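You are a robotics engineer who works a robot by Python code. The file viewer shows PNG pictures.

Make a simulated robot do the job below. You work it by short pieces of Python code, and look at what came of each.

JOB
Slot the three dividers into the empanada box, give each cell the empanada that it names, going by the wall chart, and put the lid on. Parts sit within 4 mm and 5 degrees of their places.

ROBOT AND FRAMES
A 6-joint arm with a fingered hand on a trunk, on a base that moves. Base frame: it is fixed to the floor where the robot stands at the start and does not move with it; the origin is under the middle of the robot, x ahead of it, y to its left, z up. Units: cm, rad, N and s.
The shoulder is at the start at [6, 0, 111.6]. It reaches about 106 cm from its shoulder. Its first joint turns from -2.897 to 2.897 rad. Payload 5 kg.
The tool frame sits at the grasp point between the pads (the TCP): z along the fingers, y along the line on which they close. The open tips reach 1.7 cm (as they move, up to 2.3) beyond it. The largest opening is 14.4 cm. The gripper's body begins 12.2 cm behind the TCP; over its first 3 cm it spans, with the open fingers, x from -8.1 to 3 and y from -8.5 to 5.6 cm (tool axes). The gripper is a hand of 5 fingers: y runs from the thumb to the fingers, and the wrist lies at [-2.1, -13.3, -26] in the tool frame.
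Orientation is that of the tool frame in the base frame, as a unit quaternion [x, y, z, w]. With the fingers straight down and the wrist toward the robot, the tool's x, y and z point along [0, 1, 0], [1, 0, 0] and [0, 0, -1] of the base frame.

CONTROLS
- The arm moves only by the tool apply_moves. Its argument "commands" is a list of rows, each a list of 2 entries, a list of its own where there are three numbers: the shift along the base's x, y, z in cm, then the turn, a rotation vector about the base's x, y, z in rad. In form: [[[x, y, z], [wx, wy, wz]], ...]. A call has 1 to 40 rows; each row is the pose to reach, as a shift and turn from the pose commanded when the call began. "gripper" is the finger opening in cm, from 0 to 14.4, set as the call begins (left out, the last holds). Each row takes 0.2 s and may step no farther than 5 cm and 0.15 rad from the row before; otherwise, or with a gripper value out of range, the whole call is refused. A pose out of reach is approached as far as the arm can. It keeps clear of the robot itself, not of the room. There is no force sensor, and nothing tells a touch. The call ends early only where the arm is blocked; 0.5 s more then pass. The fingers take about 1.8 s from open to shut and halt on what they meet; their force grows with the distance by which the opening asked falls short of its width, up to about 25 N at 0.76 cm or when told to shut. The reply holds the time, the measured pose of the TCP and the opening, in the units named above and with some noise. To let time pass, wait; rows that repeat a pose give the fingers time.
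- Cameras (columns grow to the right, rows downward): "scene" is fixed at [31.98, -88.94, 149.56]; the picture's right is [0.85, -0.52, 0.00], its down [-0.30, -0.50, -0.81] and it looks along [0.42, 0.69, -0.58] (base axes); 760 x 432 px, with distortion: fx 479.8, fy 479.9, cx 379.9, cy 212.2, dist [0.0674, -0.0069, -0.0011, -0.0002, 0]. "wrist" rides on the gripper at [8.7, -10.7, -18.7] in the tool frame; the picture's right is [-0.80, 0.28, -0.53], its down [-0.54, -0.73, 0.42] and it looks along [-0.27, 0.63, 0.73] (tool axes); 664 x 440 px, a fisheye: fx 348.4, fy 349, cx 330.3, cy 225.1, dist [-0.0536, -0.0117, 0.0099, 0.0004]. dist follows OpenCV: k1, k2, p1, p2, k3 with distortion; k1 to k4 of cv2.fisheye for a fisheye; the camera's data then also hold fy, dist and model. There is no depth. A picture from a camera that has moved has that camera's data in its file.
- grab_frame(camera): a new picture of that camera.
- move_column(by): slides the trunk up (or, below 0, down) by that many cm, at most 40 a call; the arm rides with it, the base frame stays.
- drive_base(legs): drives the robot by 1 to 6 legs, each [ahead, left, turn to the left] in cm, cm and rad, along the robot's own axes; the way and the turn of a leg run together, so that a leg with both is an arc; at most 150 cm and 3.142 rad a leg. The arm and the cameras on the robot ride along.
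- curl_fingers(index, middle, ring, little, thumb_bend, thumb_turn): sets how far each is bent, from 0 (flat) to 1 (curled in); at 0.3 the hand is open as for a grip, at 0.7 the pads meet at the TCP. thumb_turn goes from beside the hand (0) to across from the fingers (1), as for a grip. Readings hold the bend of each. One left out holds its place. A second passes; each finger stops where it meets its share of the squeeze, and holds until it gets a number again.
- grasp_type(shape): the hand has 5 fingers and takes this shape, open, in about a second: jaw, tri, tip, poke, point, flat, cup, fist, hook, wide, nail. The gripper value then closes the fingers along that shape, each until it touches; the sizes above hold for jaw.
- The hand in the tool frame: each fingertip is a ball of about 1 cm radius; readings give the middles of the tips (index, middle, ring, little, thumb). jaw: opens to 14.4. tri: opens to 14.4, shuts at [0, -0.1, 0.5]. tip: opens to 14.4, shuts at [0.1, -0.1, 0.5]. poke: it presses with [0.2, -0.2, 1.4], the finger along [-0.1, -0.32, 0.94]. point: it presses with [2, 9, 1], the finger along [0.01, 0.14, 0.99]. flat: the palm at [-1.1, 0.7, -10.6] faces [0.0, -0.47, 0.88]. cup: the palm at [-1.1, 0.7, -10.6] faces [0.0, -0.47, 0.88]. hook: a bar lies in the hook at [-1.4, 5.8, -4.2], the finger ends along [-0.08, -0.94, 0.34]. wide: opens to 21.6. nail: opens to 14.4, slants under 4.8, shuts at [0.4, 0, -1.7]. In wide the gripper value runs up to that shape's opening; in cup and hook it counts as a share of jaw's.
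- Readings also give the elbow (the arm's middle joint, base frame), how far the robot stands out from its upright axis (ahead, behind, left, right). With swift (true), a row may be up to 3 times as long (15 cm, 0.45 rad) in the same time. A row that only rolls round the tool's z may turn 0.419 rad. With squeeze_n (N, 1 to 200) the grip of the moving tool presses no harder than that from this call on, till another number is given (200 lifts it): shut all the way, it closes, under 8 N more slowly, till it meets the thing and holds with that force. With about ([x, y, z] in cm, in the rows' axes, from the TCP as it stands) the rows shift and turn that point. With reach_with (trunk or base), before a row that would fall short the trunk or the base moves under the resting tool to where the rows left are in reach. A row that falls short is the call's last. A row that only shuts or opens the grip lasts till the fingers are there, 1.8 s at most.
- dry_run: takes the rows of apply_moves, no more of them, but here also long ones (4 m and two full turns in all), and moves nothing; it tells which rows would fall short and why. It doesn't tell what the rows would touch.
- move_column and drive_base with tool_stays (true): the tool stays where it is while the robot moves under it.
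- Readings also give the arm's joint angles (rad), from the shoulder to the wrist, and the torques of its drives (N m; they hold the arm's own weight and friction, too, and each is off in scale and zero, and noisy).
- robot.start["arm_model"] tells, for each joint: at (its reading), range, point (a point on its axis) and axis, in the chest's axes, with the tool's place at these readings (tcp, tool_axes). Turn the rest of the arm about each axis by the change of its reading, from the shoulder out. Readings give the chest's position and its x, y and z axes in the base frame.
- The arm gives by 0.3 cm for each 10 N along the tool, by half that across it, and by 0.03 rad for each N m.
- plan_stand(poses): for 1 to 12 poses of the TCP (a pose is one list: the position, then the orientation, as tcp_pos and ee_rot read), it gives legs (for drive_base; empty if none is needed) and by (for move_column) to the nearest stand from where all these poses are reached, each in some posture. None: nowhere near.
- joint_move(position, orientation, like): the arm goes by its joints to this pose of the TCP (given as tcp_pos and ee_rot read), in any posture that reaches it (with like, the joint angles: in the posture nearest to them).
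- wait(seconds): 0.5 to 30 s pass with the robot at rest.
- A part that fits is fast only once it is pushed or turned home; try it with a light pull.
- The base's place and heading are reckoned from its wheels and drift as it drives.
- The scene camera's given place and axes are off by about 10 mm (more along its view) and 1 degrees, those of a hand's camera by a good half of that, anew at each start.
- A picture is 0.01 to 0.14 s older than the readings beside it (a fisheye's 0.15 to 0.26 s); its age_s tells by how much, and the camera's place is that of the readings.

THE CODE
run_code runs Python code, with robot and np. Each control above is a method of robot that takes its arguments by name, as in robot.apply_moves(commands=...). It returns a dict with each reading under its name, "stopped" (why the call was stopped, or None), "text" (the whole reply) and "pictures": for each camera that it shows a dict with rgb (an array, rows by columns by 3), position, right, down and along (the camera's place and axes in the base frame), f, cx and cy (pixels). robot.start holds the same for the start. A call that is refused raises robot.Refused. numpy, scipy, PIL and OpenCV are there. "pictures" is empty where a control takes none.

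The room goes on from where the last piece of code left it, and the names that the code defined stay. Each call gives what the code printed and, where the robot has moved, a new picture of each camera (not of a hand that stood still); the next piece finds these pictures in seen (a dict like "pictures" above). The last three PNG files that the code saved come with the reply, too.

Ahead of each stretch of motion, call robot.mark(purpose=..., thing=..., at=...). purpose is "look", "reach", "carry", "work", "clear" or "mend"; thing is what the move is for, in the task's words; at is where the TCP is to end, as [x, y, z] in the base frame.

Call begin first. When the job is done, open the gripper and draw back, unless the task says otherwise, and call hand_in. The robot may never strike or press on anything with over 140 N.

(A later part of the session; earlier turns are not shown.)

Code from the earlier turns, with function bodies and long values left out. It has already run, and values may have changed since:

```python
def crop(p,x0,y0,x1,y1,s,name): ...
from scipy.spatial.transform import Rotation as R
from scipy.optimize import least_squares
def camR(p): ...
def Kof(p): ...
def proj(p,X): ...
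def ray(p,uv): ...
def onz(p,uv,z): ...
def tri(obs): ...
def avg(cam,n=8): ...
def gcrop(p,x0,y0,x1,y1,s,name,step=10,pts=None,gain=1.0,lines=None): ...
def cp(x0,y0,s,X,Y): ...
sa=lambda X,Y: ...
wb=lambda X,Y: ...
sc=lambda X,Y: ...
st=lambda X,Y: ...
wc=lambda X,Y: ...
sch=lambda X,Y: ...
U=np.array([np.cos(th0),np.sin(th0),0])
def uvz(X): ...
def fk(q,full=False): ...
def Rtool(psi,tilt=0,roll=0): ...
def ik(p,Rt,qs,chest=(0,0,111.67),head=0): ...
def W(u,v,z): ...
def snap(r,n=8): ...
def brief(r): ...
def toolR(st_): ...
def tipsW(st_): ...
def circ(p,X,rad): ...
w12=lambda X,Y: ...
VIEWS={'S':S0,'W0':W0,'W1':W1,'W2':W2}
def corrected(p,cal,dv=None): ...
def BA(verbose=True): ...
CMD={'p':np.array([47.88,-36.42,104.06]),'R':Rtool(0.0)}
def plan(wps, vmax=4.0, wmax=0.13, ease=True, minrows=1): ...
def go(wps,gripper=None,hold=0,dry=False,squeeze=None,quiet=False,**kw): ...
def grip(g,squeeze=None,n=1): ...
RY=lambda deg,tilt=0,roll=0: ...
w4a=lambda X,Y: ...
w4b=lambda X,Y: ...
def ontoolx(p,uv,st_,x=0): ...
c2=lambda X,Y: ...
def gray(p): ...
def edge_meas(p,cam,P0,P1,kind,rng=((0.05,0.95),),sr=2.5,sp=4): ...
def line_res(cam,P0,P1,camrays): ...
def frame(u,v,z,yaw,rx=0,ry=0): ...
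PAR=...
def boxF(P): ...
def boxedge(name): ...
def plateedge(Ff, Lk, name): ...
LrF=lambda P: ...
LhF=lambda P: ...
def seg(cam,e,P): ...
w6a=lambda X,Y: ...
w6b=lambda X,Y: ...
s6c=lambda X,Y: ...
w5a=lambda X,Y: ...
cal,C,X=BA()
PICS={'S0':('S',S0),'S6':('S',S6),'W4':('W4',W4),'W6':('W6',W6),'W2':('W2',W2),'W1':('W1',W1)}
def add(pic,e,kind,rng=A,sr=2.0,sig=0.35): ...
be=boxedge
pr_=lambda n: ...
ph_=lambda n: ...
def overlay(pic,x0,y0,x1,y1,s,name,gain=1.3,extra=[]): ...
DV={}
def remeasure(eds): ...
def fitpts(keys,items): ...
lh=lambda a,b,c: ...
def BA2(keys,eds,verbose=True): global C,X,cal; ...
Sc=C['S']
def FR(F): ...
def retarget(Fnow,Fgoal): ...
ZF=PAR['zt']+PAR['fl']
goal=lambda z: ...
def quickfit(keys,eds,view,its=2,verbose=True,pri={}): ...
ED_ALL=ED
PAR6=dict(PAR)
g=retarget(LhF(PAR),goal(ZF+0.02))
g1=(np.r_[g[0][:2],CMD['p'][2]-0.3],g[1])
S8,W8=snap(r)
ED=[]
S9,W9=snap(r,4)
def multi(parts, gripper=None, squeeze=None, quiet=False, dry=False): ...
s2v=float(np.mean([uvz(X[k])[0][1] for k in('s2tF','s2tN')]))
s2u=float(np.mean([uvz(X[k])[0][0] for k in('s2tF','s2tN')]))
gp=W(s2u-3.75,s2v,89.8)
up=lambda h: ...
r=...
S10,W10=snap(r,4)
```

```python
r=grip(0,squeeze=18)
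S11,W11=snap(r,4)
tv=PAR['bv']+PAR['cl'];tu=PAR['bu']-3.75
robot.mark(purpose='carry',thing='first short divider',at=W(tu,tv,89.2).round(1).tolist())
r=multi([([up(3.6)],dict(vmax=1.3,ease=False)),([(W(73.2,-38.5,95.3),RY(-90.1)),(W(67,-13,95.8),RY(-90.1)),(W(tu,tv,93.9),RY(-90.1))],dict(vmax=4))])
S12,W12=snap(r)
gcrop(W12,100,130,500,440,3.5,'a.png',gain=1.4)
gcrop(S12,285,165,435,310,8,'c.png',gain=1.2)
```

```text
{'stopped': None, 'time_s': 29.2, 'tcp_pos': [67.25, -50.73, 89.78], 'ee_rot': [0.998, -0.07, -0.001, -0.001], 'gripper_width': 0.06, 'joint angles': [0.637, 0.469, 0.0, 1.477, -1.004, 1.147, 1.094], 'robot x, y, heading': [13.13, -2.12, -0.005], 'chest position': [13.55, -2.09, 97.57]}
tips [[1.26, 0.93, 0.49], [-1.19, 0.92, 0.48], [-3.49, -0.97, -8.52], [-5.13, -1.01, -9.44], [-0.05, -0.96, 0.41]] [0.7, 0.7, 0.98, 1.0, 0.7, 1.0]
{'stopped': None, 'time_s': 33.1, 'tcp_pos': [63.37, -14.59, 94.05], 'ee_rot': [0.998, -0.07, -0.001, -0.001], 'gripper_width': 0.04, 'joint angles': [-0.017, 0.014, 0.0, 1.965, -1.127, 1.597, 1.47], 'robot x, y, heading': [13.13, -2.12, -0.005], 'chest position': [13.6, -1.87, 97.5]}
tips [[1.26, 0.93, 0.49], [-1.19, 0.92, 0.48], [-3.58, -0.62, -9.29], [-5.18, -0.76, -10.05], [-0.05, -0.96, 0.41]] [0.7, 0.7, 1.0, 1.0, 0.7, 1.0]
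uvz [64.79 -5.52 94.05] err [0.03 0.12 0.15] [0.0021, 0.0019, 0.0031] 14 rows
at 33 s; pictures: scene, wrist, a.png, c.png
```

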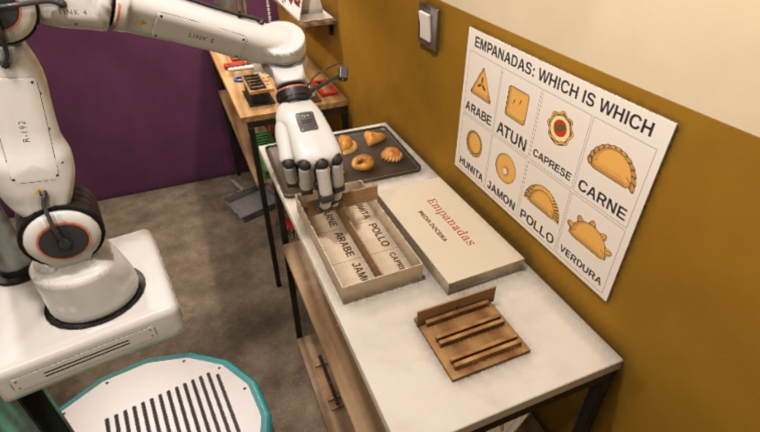

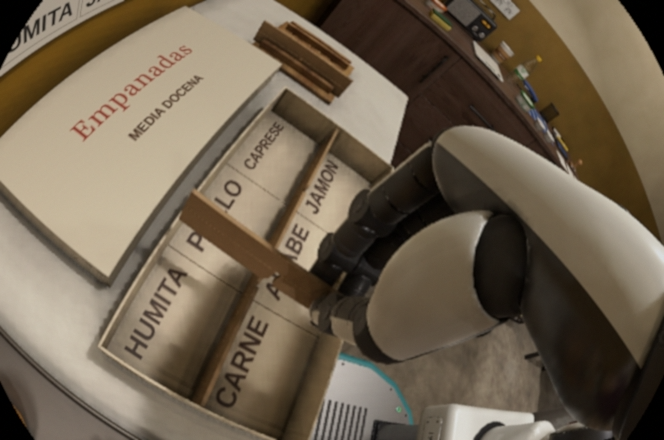

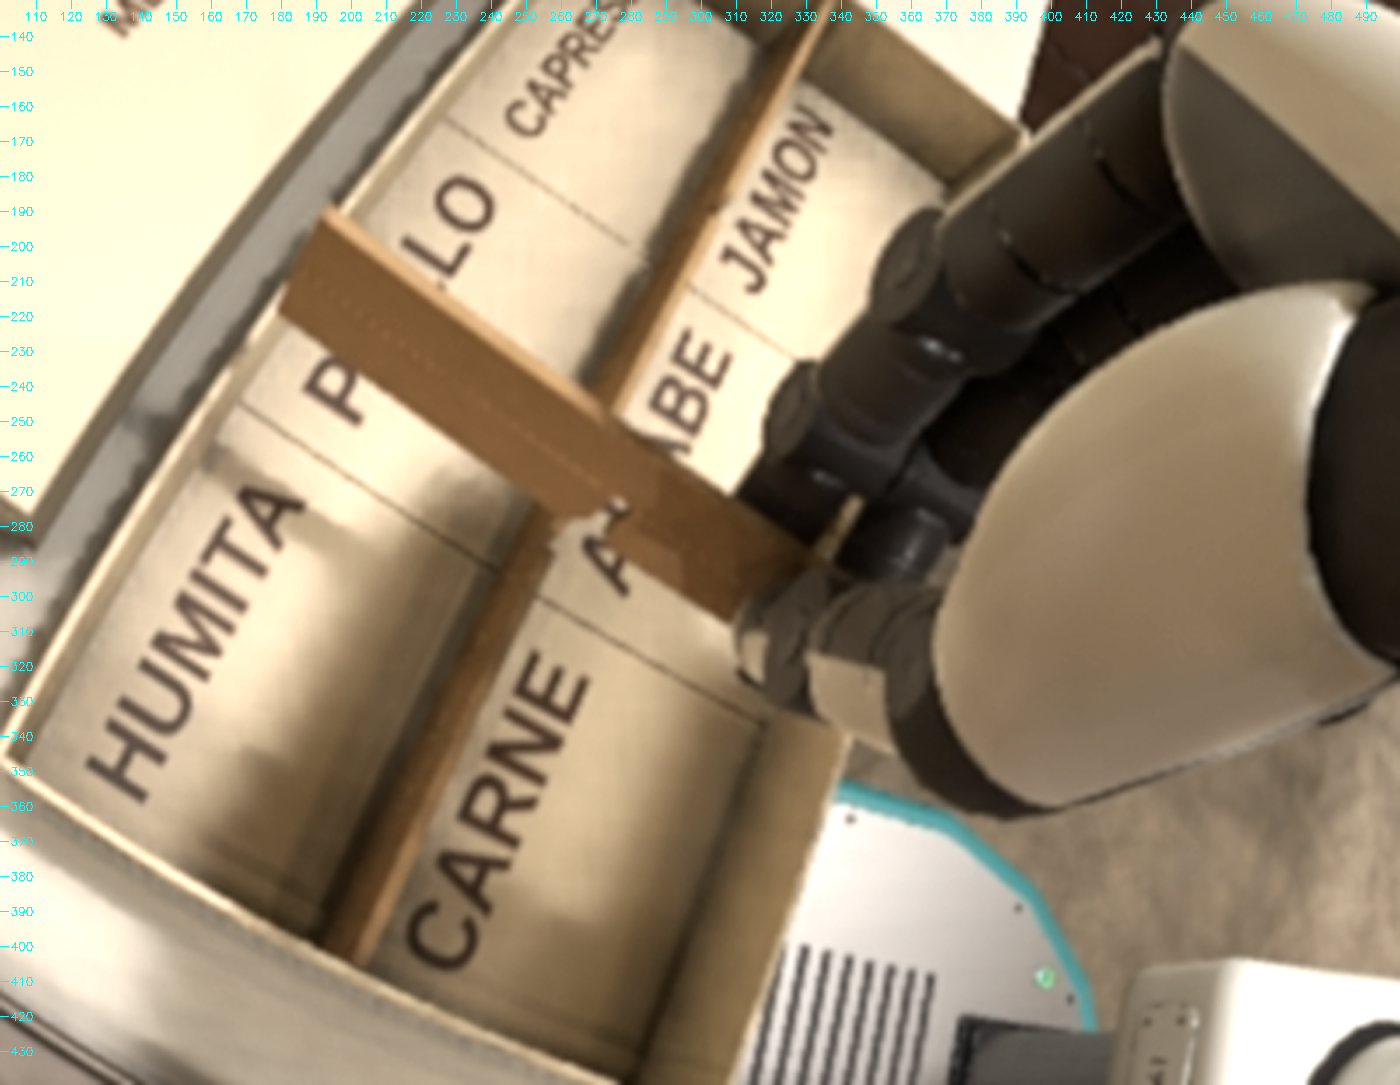

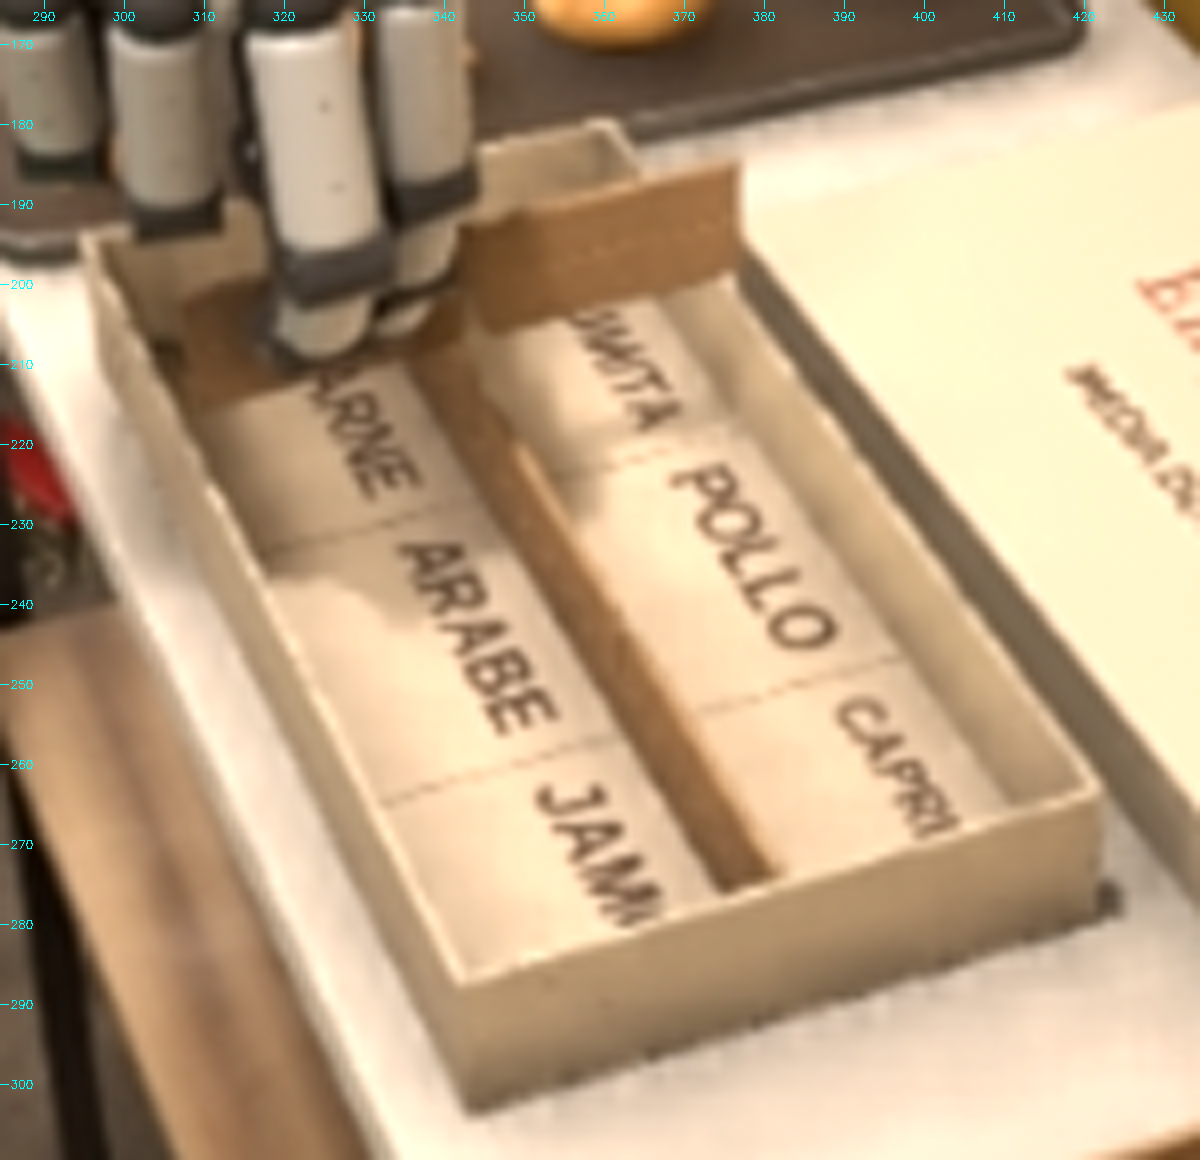

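```python
VIEWS['W12']=W12;PICS['W12']=('W12',W12);PICS['S12']=('S',S12);C['W12']=corrected(W12,cal)
PAR.update({k:PAR6[k] for k in PAR6 if k.startswith('Lh')})
PAR.update(Ls=14.78,Su=68.5,Sv=-5.6,Sz=91.05,Syaw=0.,Srx=0.,Sry=0.,Lbu=68.62,Lbyaw=0.,Lbv=-10.78)
ShF=lambda P:frame(P['Su'],P['Sv'],P['Sz'],P['Syaw']-np.pi/2,P['Srx'],P['Sry'])
LbF=lambda P:frame(P['Lbu'],P['Lbv'],P['zt']+P['fl'],P['Lbyaw'])
ps_=lambda n:plateedge(ShF,'Ls',n);pb_=lambda n:plateedge(LbF,'L',n)
sh=lambda a,b,c:(lambda P:ShF(P)(a*P['T']/2,b*P['Ls']/2,c*P['H']))
w12a=lambda X,Y:cp(100,130,3.5,X,Y)
SK=['Su','Sv','Sz','Syaw','Srx','Sry']
fitpts(SK,[(C['W12'],sh(-1,1,1),w12a(322,219)),(C['W12'],sh(-1,1,0),w12a(278,310)),(C['W12'],sh(-1,0,.52),w12a(620,497)),(Sc,sh(0,1,1),s6c(740,161)),(Sc,sh(1,1,0),s6c(741,272)),(Sc,sh(1,-1,0),s6c(187,413)),(Sc,sh(0,-1,1),s6c(183,290))])
def shortedges(w,s,c_other):
    global ED;ED=[]
    add(w,ps_('top_m'),'step',((0.02,0.36),),2.5);add(w,ps_('top_p'),'step',((0.12,0.36),),2,0.6);add(w,ps_('bot_m'),'step',((0.04,0.38),(0.6,0.72)),2.5);add(w,ps_('e+_m'),'step',((0.1,0.9),),2.5)
    add(s,ps_('bot_p'),'step',((0.08,0.4),(0.8,0.95)),2);add(s,ps_('top_c'),'bright',((0.05,0.35),),1.5,0.5);add(s,ps_('e+_p'),'step',((0.1,0.9),),2);add(s,ps_('e-_m'),'step',((0.2,0.9),),2,0.6)
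    return ED
ED=shortedges('W12','S12',None)
add('W12',be('c1'),'dark',((0.03,0.4),(0.55,0.95)),3);add('W12',be('c2'),'dark',((0.28,0.4),(0.6,0.95)),3)
add('W12',be('N_fl'),'step',((0.1,0.3),),3,0.6);add('W12',be('N_in'),'step',((0.1,0.25),),3);add('W12',be('F_in'),'step',((0.03,0.3),(0.55,0.95)),2.5);add('W12',be('L_in'),'step',((0.15,0.95),),2.5)
add('W12',be('R_fl'),'step',((0.1,0.4),(0.65,0.95)),2.5,0.6);add('W12',be('R_in'),'step',((0.05,0.95),),2,0.6)
add('W12',pb_('top_m'),'step',((0.03,0.28),(0.55,0.62),(0.72,0.95)),2.5);add('S12',pb_('bot_m'),'step',((0.4,0.8),),2);add('S12',pb_('top_c'),'bright',((0.38,0.6),),1.5,0.6)
ED12=ED
w12f=lambda X,Y:np.array([X,Y],float)
keys=list(PAR);keys.remove('Lbv')
for it in range(2):
    remeasure(ED_ALL+ED12);BA2(keys,ED_ALL+ED12,it==1)
Sc=C['S']
overlay('W12',80,70,400,440,3.6,'a.png');overlay('S12',285,165,435,310,8,'c.png',1.0)
```

```text
{'Su': np.float64(68.6695), 'Sv': np.float64(-5.4889), 'Sz': np.float64(91.1913), 'Syaw': np.float64(-0.0306), 'Srx': np.float64(0.0251), 'Sry': np.float64(0.0215)} [-0.5 -0.5 -0.1  0.   1.1  1.   0.1  0.1  0.6  0.6  1.6 -0.3 -0.1  0.4]
cost 109.1053055198607 cal [-0.88  0.33  0.95] [0.0066, 0.0024, 0.0018] [-0.1   0.27  0.43] [-0.0017, 0.0055, 0.0038]
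W0 [-0.1   0.1   0.01] [0.0013, 0.0013, 0.0017]
W1 [ 0.02  0.02 -0.02] [0.0005, -0.0005, -0.0001]
W2 [-0.02 -0.01 -0.  ] [0.0013, -0.0002, 0.0003]
W4 [ 0.06 -0.02 -0.02] [-0.0006, -0.0, -0.0002]
W6 [-0.   -0.06  0.09] [-0.004, -0.0003, 0.0016]
W5 [ 0.02 -0.01 -0.01] [0.0001, -0.0002, 0.0006]
W7 [ 0. -0.  0.] [-0.0, 0.0, -0.0]
W8 [-0.  0.  0.] [-0.0, 0.0, -0.0]
W12 [-0.   -0.   -0.08] [-0.0, -0.0, -0.001]
bu=68.597±0.066; bv=-10.766±0.071; byaw=-0.004±0.003; zt=86.005±0.111; fl=0.213±0.063; bh=4.157±0.064; ba=7.558±0.025; bb=15.252±0.042; bt=0.200±0.039; cl=5.135±0.016; L=30.245±0.096; H=3.565±0.045; T=0.329±0.013; Lru=77.515±0.076; Lrv=-45.195±0.075; Lrz=86.849±0.113; Lryaw=-0.003±0.003; Lhu=68.555±0.087; Lhv=-10.653±0.082; Lhz=91.422±0.153; Lhyaw=-0.028±0.005; Lhrx=-0.005±0.008; Lhry=0.026±0.009; Ls=12.820±0.035; Su=69.743±0.071; Sv=-5.423±0.079; Sz=91.267±0.100; Syaw=-0.023±0.006; Srx=0.045±0.009; Sry=0.022±0.009; Lbu=68.636±0.068; Lbyaw=0.015±0.003
[('S0', 19, 0.14), ('S0', 13, 0.09), ('S0', 14, 0.18), ('S0', 18, -0.1), ('S0', 18, 0.01), ('S0', 6, -0.74), ('S0', 23, 0.05), ('S0', 17, 0.33), ('W6', 65, 0.14), ('W6', 22, -0.02), ('W6', 18, -0.07), ('W6', 17, -0.24), ('W6', 16, 0.26), ('W6', 15, 0.22), ('W6', 10, -0.14), ('W6', 18, -0.15), ('W6', 11, 0.16), ('W6', 44, -0.09), ('W2', 54, -0.24), ('W2', 20, -0.06), ('S0', 1, -0.17), ('S0', 18, 0.1), ('S0', 2, -0.06), ('S0', 2, -0.18), ('W4', 18, -0.02), ('W4', 17, -0.05), ('W4', 3, 0.04), ('W4', 4, -0.07), ('W4', 4, -0.01), ('W6', 37, 0.06), ('W6', 23, 0.03), ('W6', 49, -0.04), ('W6', 6, 0.02), ('W6', 4, -0.02), ('S6', 10, -0.0), ('S6', 7, -0.05), ('S6', 2, -0.02), ('W12', 18, 0.04), ('W12', 10, 0.11), ('W12', 20, -0.02), ('W12', 2, -0.11), ('S12', 6, -0.03), ('S12', 4, -0.14), ('S12', 1, 0.03), ('W12', 33, -0.11), ('W12',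 17, -0.08), ('W12', 15, -0.37), ('W12', 12, 0.01), ('W12', 19, -0.09), ('W12', 41, 0.09), ('W12', 18, 0.4), ('W12', 30, -0.15), ('W12', 15, 0.35), ('S12', 10, -0.13), ('S12', 4, -0.34)]
at 33 s; pictures: a.png, c.png
```

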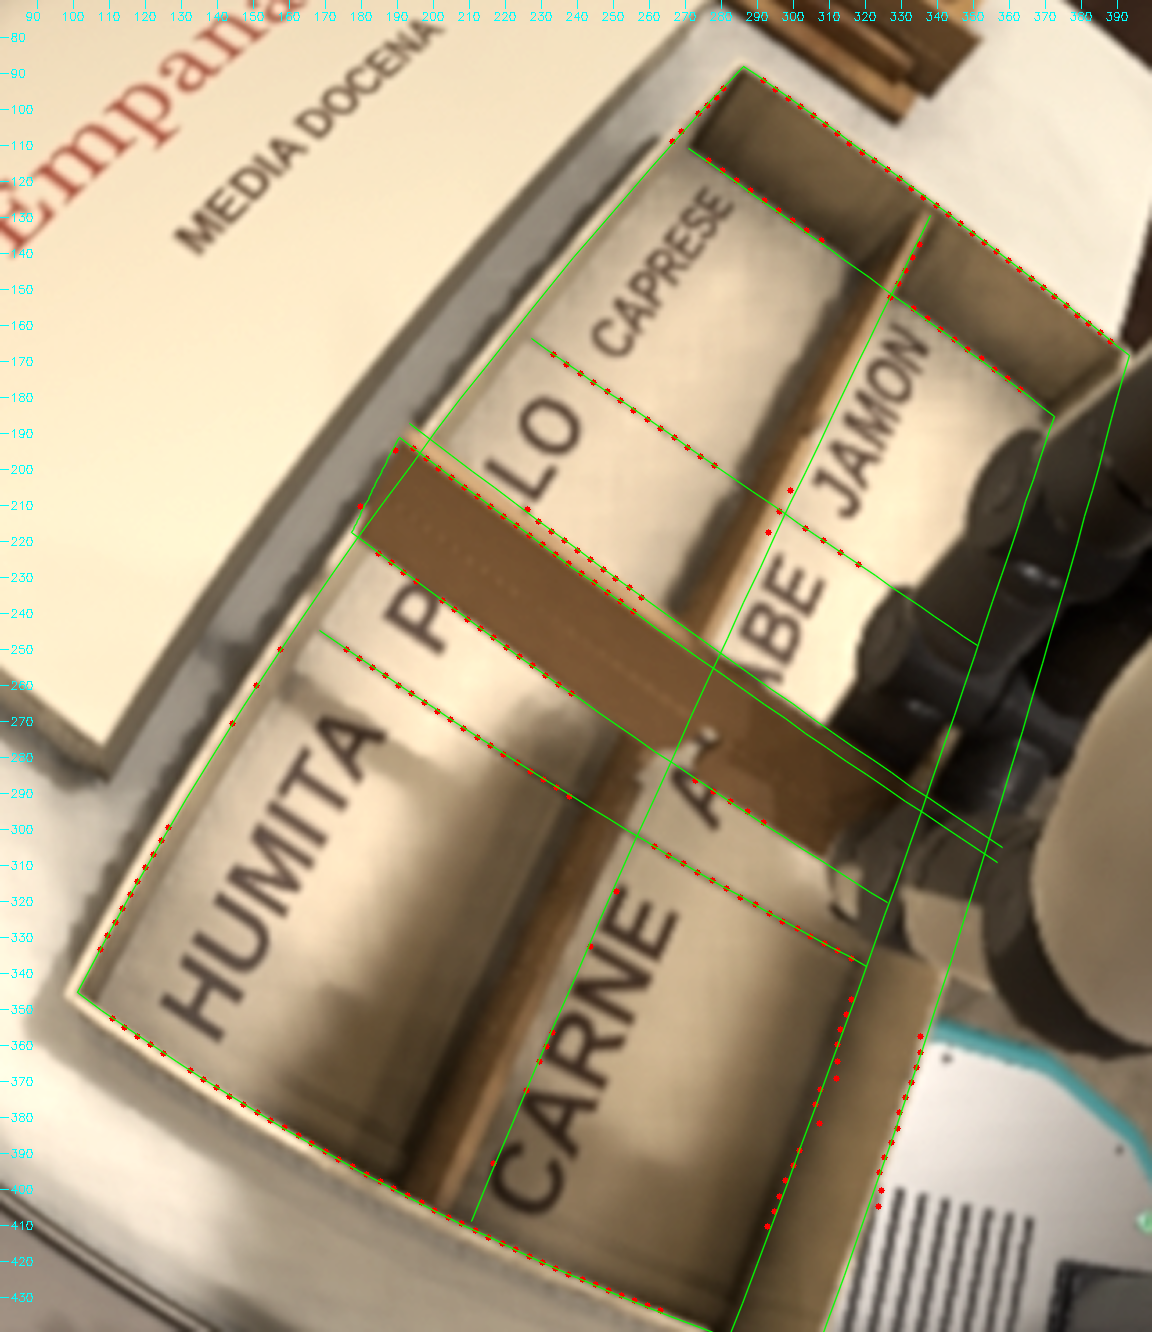

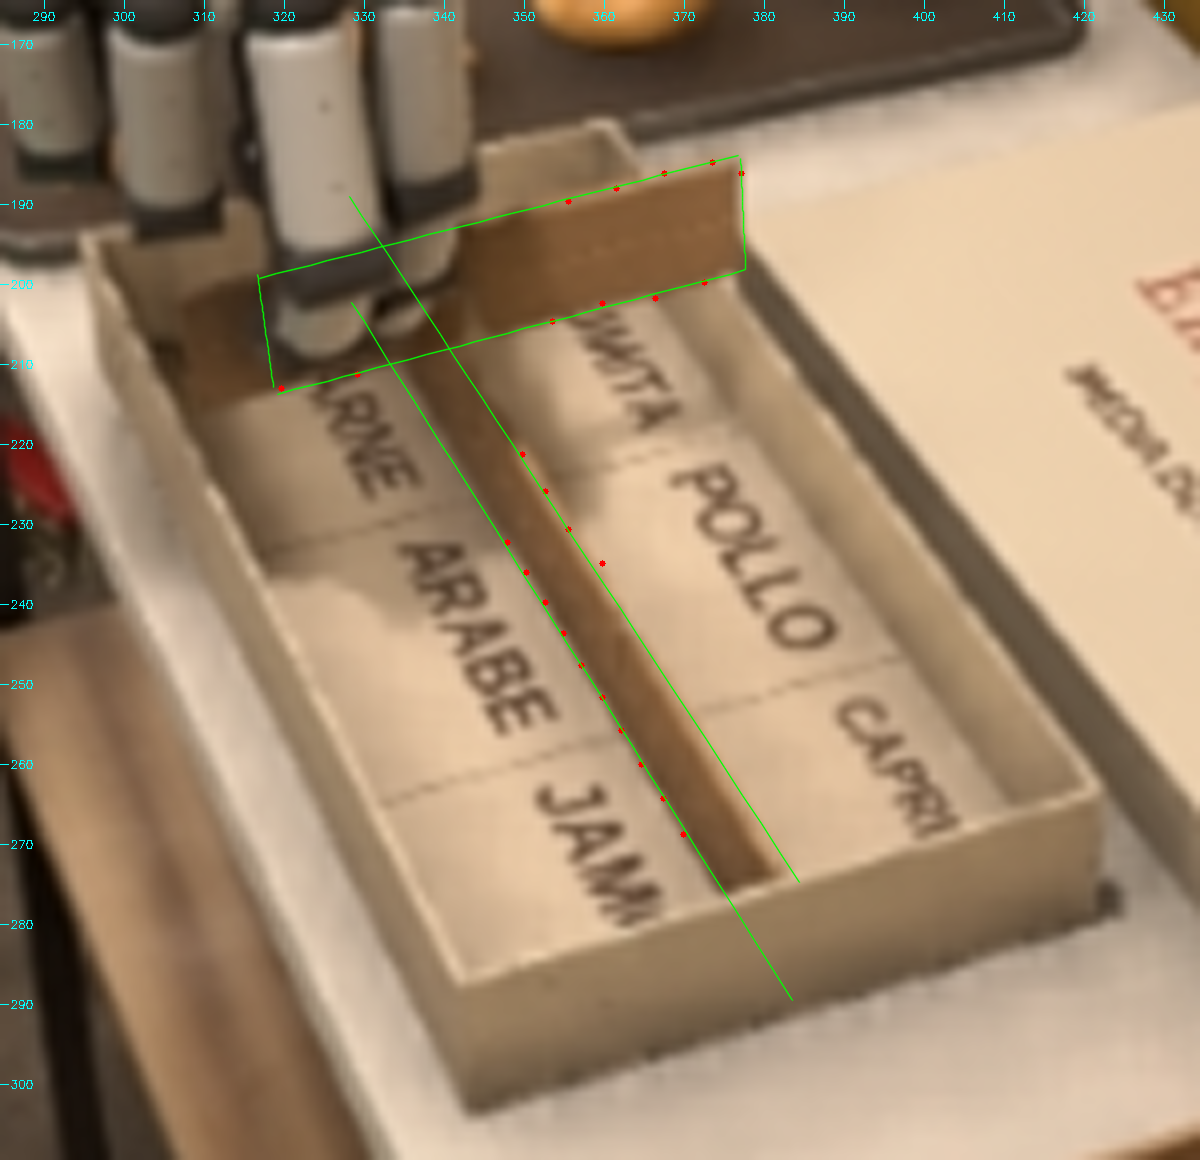

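```python
PAR.update(Ls=14.83,Su=68.73,Lbu=68.66,Lbyaw=-0.003)
ED12=ED12[:-3];ED=ED12
add('W12',pb_('top_c'),'bright',((0.02,0.1),(0.52,0.6),(0.72,0.95)),3,0.5);add('W12',pb_('top_m'),'step',((0.1,0.28),(0.52,0.6),(0.72,0.85)),2.5);add('S12',pb_('bot_m'),'step',((0.4,0.8),),2);add('S12',pb_('top_c'),'bright',((0.38,0.52),),1.5,0.6)
for e in ED12:
    if e['pic']=='W12': pass
quickfit(SK+['Lbu','Lbyaw'],ED12,'W12',its=3)
def slotlines(Ff,b0,w,c0,c1):
    return [(lambda P,s=s,t=t:(Ff(P)(t*P['T']/2,b0+s*w,c0*P['H']),Ff(P)(t*P['T']/2,b0+s*w,c1*P['H']))) for s in(-1,1) for t in(-1,1)]
overlay('W12',160,170,340,340,7,'a.png',extra=slotlines(ShF,0,0.2,0,0.5)+slotlines(LbF,5.135,0.2,0.5,1));overlay('S12',295,170,395,250,12,'c.png',1.3,extra=slotlines(ShF,0,0.2,0,0.5))
gcrop(W12,230,240,310,320,12,'b.png',gain=1.8)
```

```text
cost 40.3 dv [-0.02  0.   -0.08] [-0.0003, -0.0007, -0.002]
Su=68.883±0.027; Sv=-5.390±0.023; Sz=91.275±0.033; Syaw=-0.030±0.005; Srx=0.031±0.007; Sry=0.022±0.006; Lbu=68.796±0.019; Lbyaw=-0.005±0.002
[('W12', 21, -0.03), ('W12', 10, 0.15), ('W12', 22, 0.0), ('W12', 3, -0.1), ('S12', 7, 0.05), ('S12', 5, -0.2), ('S12', 2, 0.08), ('S12', 1, -1.29), ('W12', 33, -0.12), ('W12', 17, 0.01), ('W12', 14, -0.46), ('W12', 12, 0.1), ('W12', 17, 0.02), ('W12', 40, 0.09), ('W12', 18, 0.41), ('W12', 30, -0.17), ('W12', 19, -0.4), ('W12', 20, 0.01), ('S12', 10, 0.3), ('S12', 3, 0.47)]
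at 33 s; pictures: a.png, c.png, b.png
```

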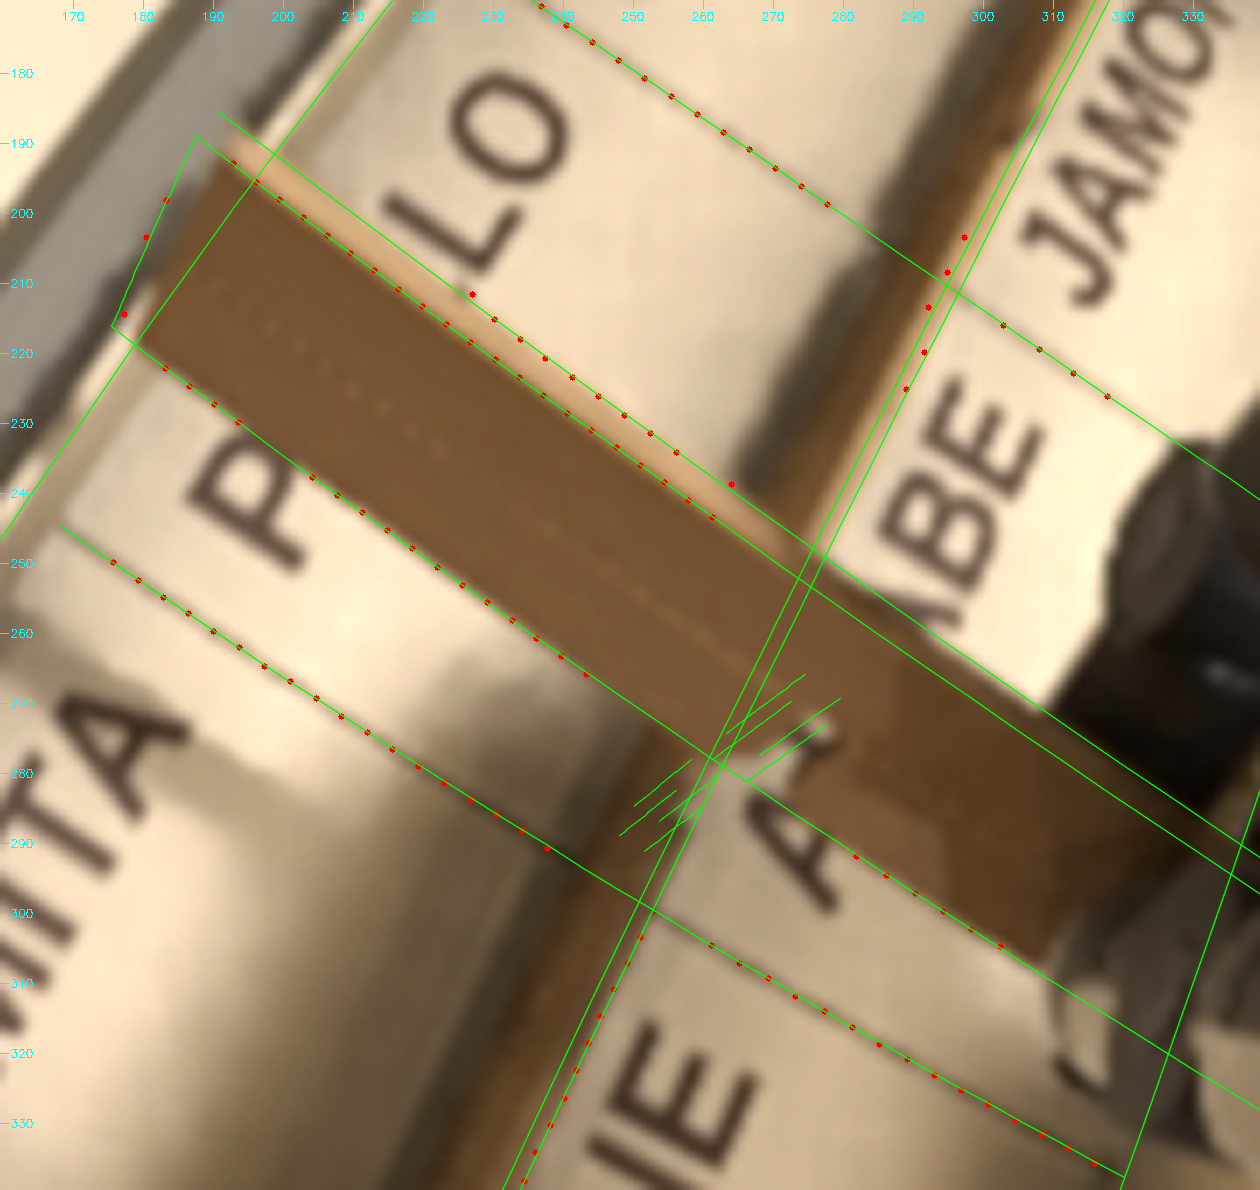

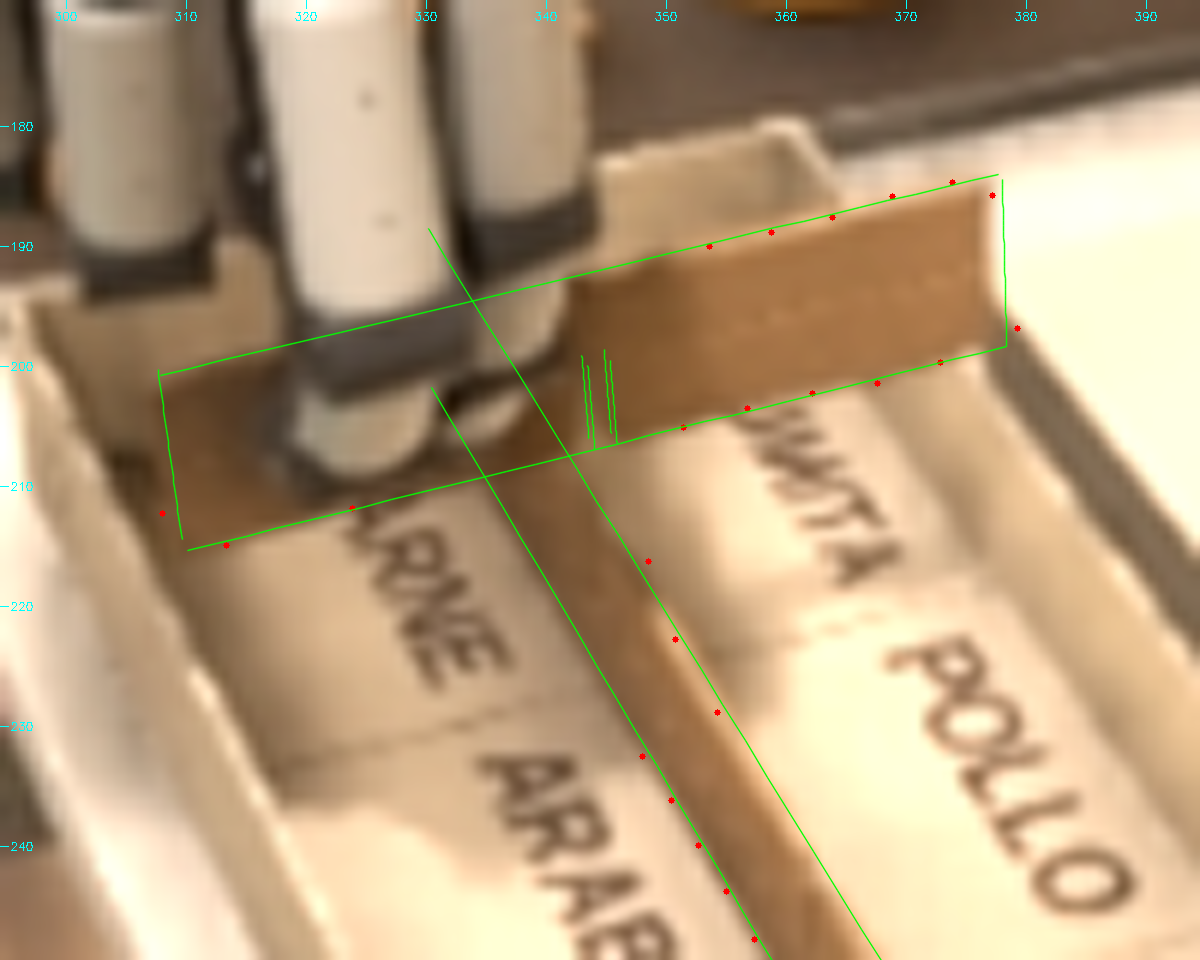

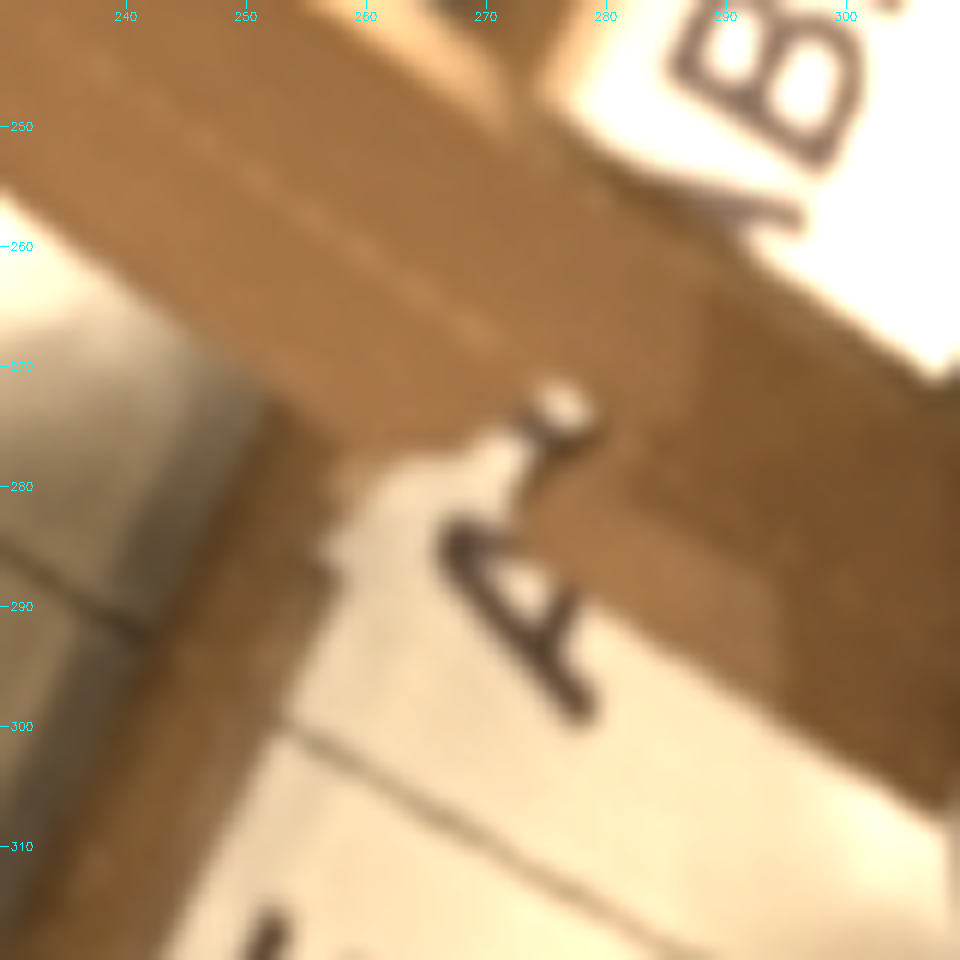

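```python
def quickfit(keys,eds,view,its=2,verbose=True,pri={},pts=[]):
    C[view]=corrected(VIEWS[view],cal,DV.get(view));dv=DV.get(view,np.zeros(6))
    for it in range(its):
        remeasure(eds)
        def f(x):
            P=dict(PAR);P.update(zip(keys,x[6:]));cw=corrected(VIEWS[view],cal,x[:6]);r=[x[:6]/np.array([.08,.08,.08,.003,.003,.003])]
            for k in keys:
                if k in pri: r.append([(P[k]-pri[k][0])/pri[k][1]])
            for v,fn,uv,sg in pts: r.append((proj(cw if v==view else C[v],fn(P))[0]-uv)/sg)
            for e in eds:
                n=len(e['rays']);v=PICS[e['pic']][0]
                if n: a,b=e['e'](P);r.append(line_res(cw if v==view else C[v],a,b,e['rays'])/e['sig']/np.sqrt(max(1,n/4)))
            return np.concatenate(r)
        s=least_squares(f,np.r_[dv,[PAR[k] for k in keys]],loss='soft_l1',f_scale=1.5,x_scale='jac');dv=s.x[:6];PAR.update(zip(keys,s.x[6:]));C[view]=corrected(VIEWS[view],cal,dv)
    cov=np.linalg.pinv(s.jac.T@s.jac);DV[view]=dv
    if verbose:
        print('cost',round(s.cost,1),'dv',dv[:3],np.round(dv[3:],4).tolist());print('; '.join(f"{k}={PAR[k]:.3f}±{np.sqrt(cov[6+i,6+i]):.3f}" for i,k in enumerate(keys)))
        print([ (e['pic'],len(e['rays']),round(float(np.median(line_res(C[PICS[e['pic']][0]],*e['e'](PAR),e['rays']))),2)) for e in eds if len(e['rays'])])
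        print([np.round(proj(C[v],fn(PAR))[0]-uv,1).tolist() for v,fn,uv,sg in pts])
za=lambda X,Y:cp(160,170,7,X,Y);zs=lambda X,Y:cp(295,170,12,X,Y)
ED12b=[e for i,e in enumerate(ED12) if i not in(3,6,7)]
HP=[(sh(-1,1,1),za(222,160),0.4),(sh(-1,1,0),za(140,345),0.4),(sh(-1,0,.52),np.array([276.8,272.2]),0.8)]
quickfit(SK+['Lbu','Lbyaw'],ED12b,'W12',its=3,pts=[('W12',)+h for h in HP]+[('S',sh(1,1,.6),zs(988,245),0.5),('S',sh(-1,-1,.75),zs(156,410),0.5)])
ED=ED12b
overlay('W12',160,170,340,340,7,'a.png',extra=slotlines(ShF,0,0.2,0,0.5)+slotlines(LbF,5.135,0.2,0.5,1)+[ps_('e+_m')]);overlay('S12',295,170,395,250,12,'c.png',1.3,extra=slotlines(ShF,0,0.2,0,0.5)+[ps_('e+_p'),ps_('e-_m')])
print(PAR['bu'],PAR['bv'],PAR['cl'],PAR['byaw'])
```

```text
cost 37.1 dv [-0.01 -0.   -0.07] [-0.0001, -0.0006, -0.002]
Su=68.587±0.027; Sv=-5.385±0.022; Sz=91.271±0.031; Syaw=-0.030±0.004; Srx=0.029±0.006; Sry=0.022±0.005; Lbu=68.804±0.019; Lbyaw=-0.005±0.002
[('W12', 21, -0.02), ('W12', 11, 0.08), ('W12', 22, -0.01), ('S12', 7, 0.04), ('S12', 5, 0.03), ('W12', 33, -0.1), ('W12', 17, 0.03), ('W12', 14, -0.39), ('W12', 12, 0.11), ('W12', 17, -0.05), ('W12', 41, 0.09), ('W12', 18, 0.44), ('W12', 30, -0.16), ('W12', 19, -0.37), ('W12', 20, 0.01), ('S12', 10, 0.35), ('S12', 3, 0.55)]
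[[0.1, -0.4], [-0.7, -0.0], [2.5, 1.4], [0.0, 0.5], [-0.8, 0.5]]
68.59669476044338 -10.765987901531995 5.134722287598285 -0.00354718599906793
at 33 s; pictures: a.png, c.png
```

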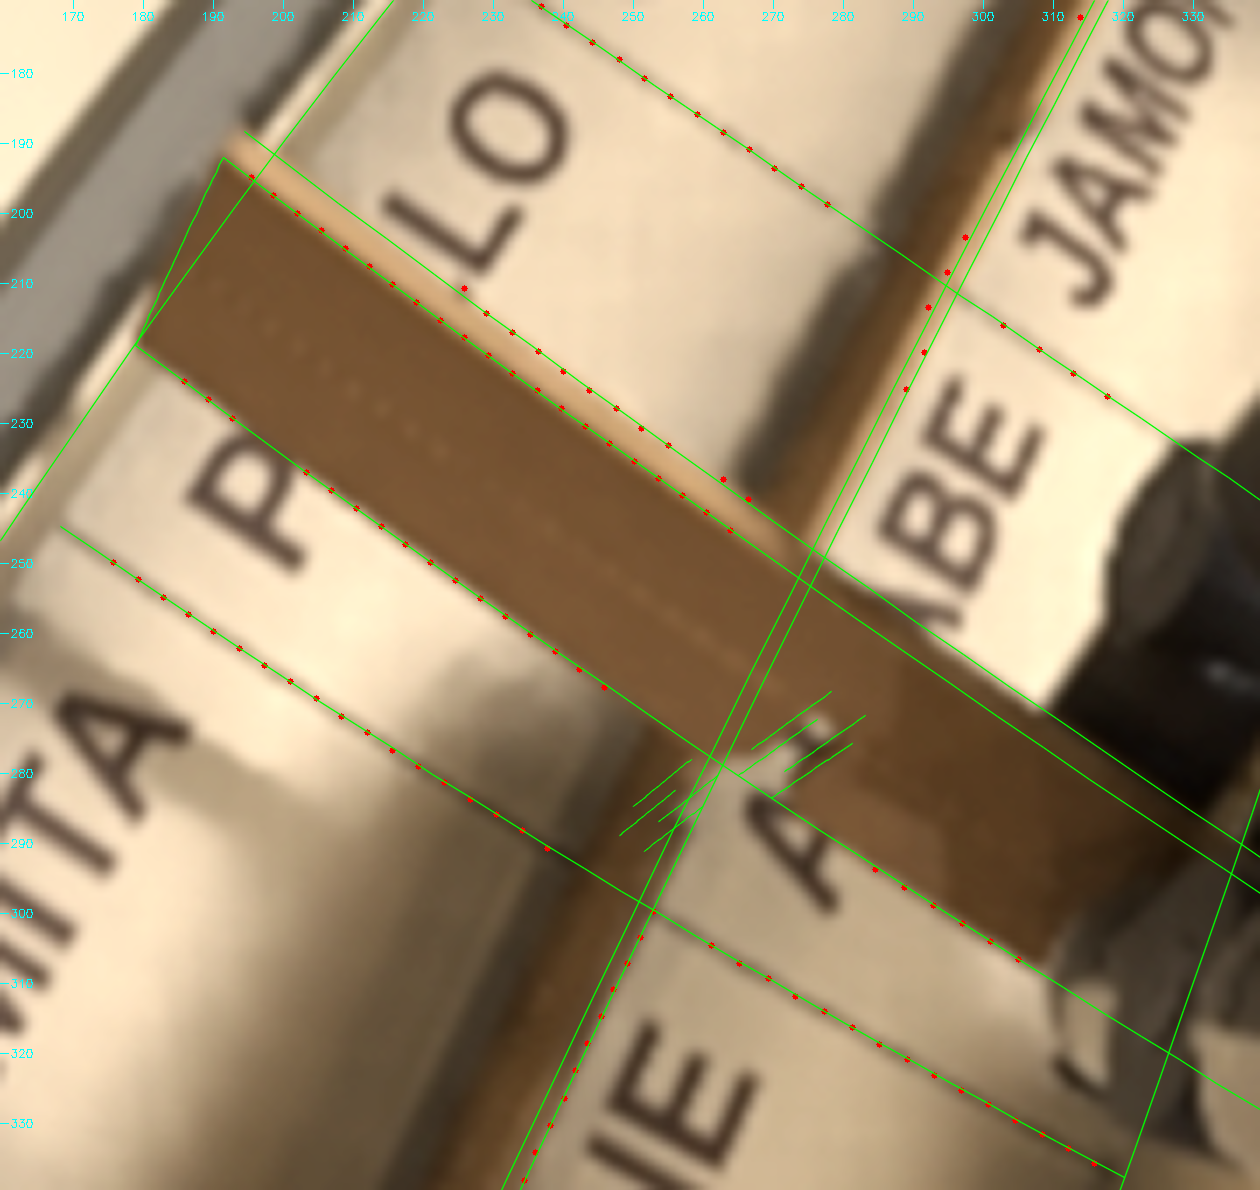

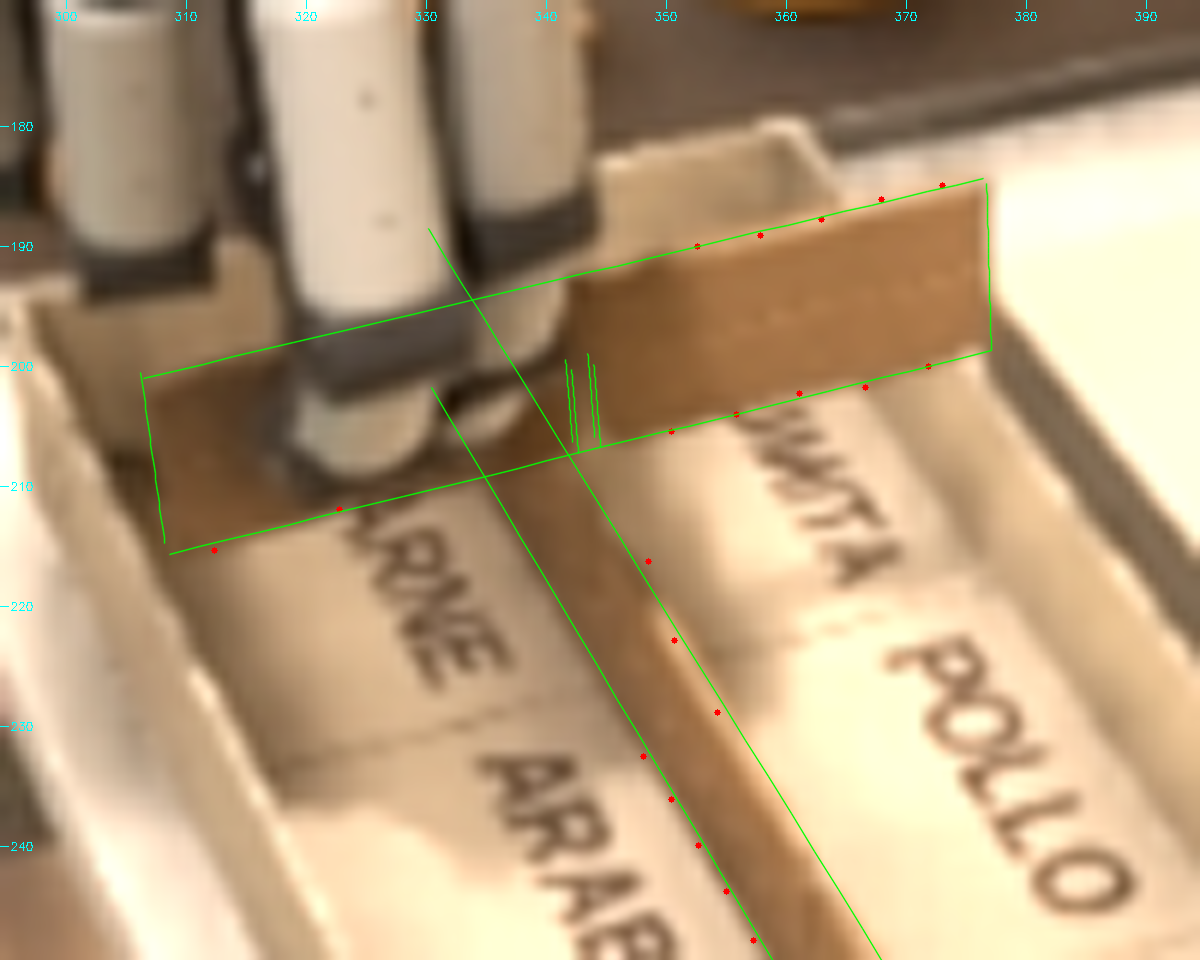

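```python
ZF=PAR['zt']+PAR['fl'];ZR=PAR['zt']+PAR['bh']
PAR['Su']+=0.03;PAR['Ls']=14.78
sgoal=lambda v,z,u=68.66:frame(u,v,z,PAR['byaw']-np.pi/2)
g=retarget(ShF(PAR),sgoal(-5.645,ZR+0.2));print(uvz(g[0]))
r=go([g],vmax=0.5,wmax=0.02)
S13,W13=snap(r)
VIEWS['W13']=W13;PICS['W13']=('W13',W13);PICS['S13']=('S',S13)
PAR.update(Su=68.66,Sv=-5.645,Sz=ZR+0.2,Syaw=PAR['byaw'],Srx=0,Sry=0)
ED=[dict(e,pic={'W12':'W13','S12':'S13'}[e['pic']]) for e in ED12b]
quickfit(SK+['Lbu','Lbyaw'],ED,'W13',its=3,pts=[('W13',)+h for h in HP[:2]])
overlay('W13',160,170,340,340,7,'a.png',extra=slotlines(ShF,0,0.22,0,0.5)+slotlines(LbF,5.135,0.22,0.5,1)+[ps_('e+_m')]);overlay('S13',295,170,395,250,12,'c.png',1.3,extra=slotlines(ShF,0,0.2,0,0.5)+[ps_('e+_p'),ps_('e-_m')])
```

```text
[[64.91 -5.94 93.11]]
{'stopped': None, 'time_s': 34.3, 'tcp_pos': [63.47, -14.92, 93.19], 'ee_rot': [0.998, -0.061, -0.013, 0.011], 'gripper_width': 0.0, 'joint angles': [-0.023, 0.038, 0.0, 1.97, -1.15, 1.59, 1.468], 'robot x, y, heading': [13.13, -2.12, -0.005], 'chest position': [13.6, -1.86, 97.5]}
tips [[1.26, 0.93, 0.49], [-1.21, 0.75, 0.49], [-3.62, -0.68, -9.32], [-5.17, -0.86, -10.11], [-0.05, -0.96, 0.41]] [0.7, 0.7, 1.0, 1.0, 0.7, 1.0]
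uvz [64.94 -5.83 93.19] err [0.05 0.11 0.08] [-0.0031, -0.0044, -0.0056] 4 rows
cost 36.8 dv [ 0.01 -0.14 -0.08] [-0.0007, 0.0002, -0.0019]
Su=68.751±0.028; Sv=-5.783±0.023; Sz=90.212±0.033; Syaw=-0.017±0.005; Srx=0.001±0.007; Sry=0.006±0.005; Lbu=68.779±0.019; Lbyaw=-0.006±0.002
[('W13', 21, -0.11), ('W13', 12, -0.01), ('W13', 23, 0.01), ('S13', 7, 0.05), ('S13', 5, -0.05), ('W13', 35, -0.1), ('W13', 17, -0.01), ('W13', 17, -0.47), ('W13', 13, 0.21), ('W13', 26, 0.05), ('W13', 39, 0.01), ('W13', 18, 0.48), ('W13', 30, -0.12), ('W13', 21, -0.5), ('W13', 19, 0.06), ('S13', 10, 0.22), ('S13', 3, 0.52)]
[[0.8, -0.9], [-0.1, 0.0]]
at 34 s; pictures: scene, wrist, a.png, c.png
```

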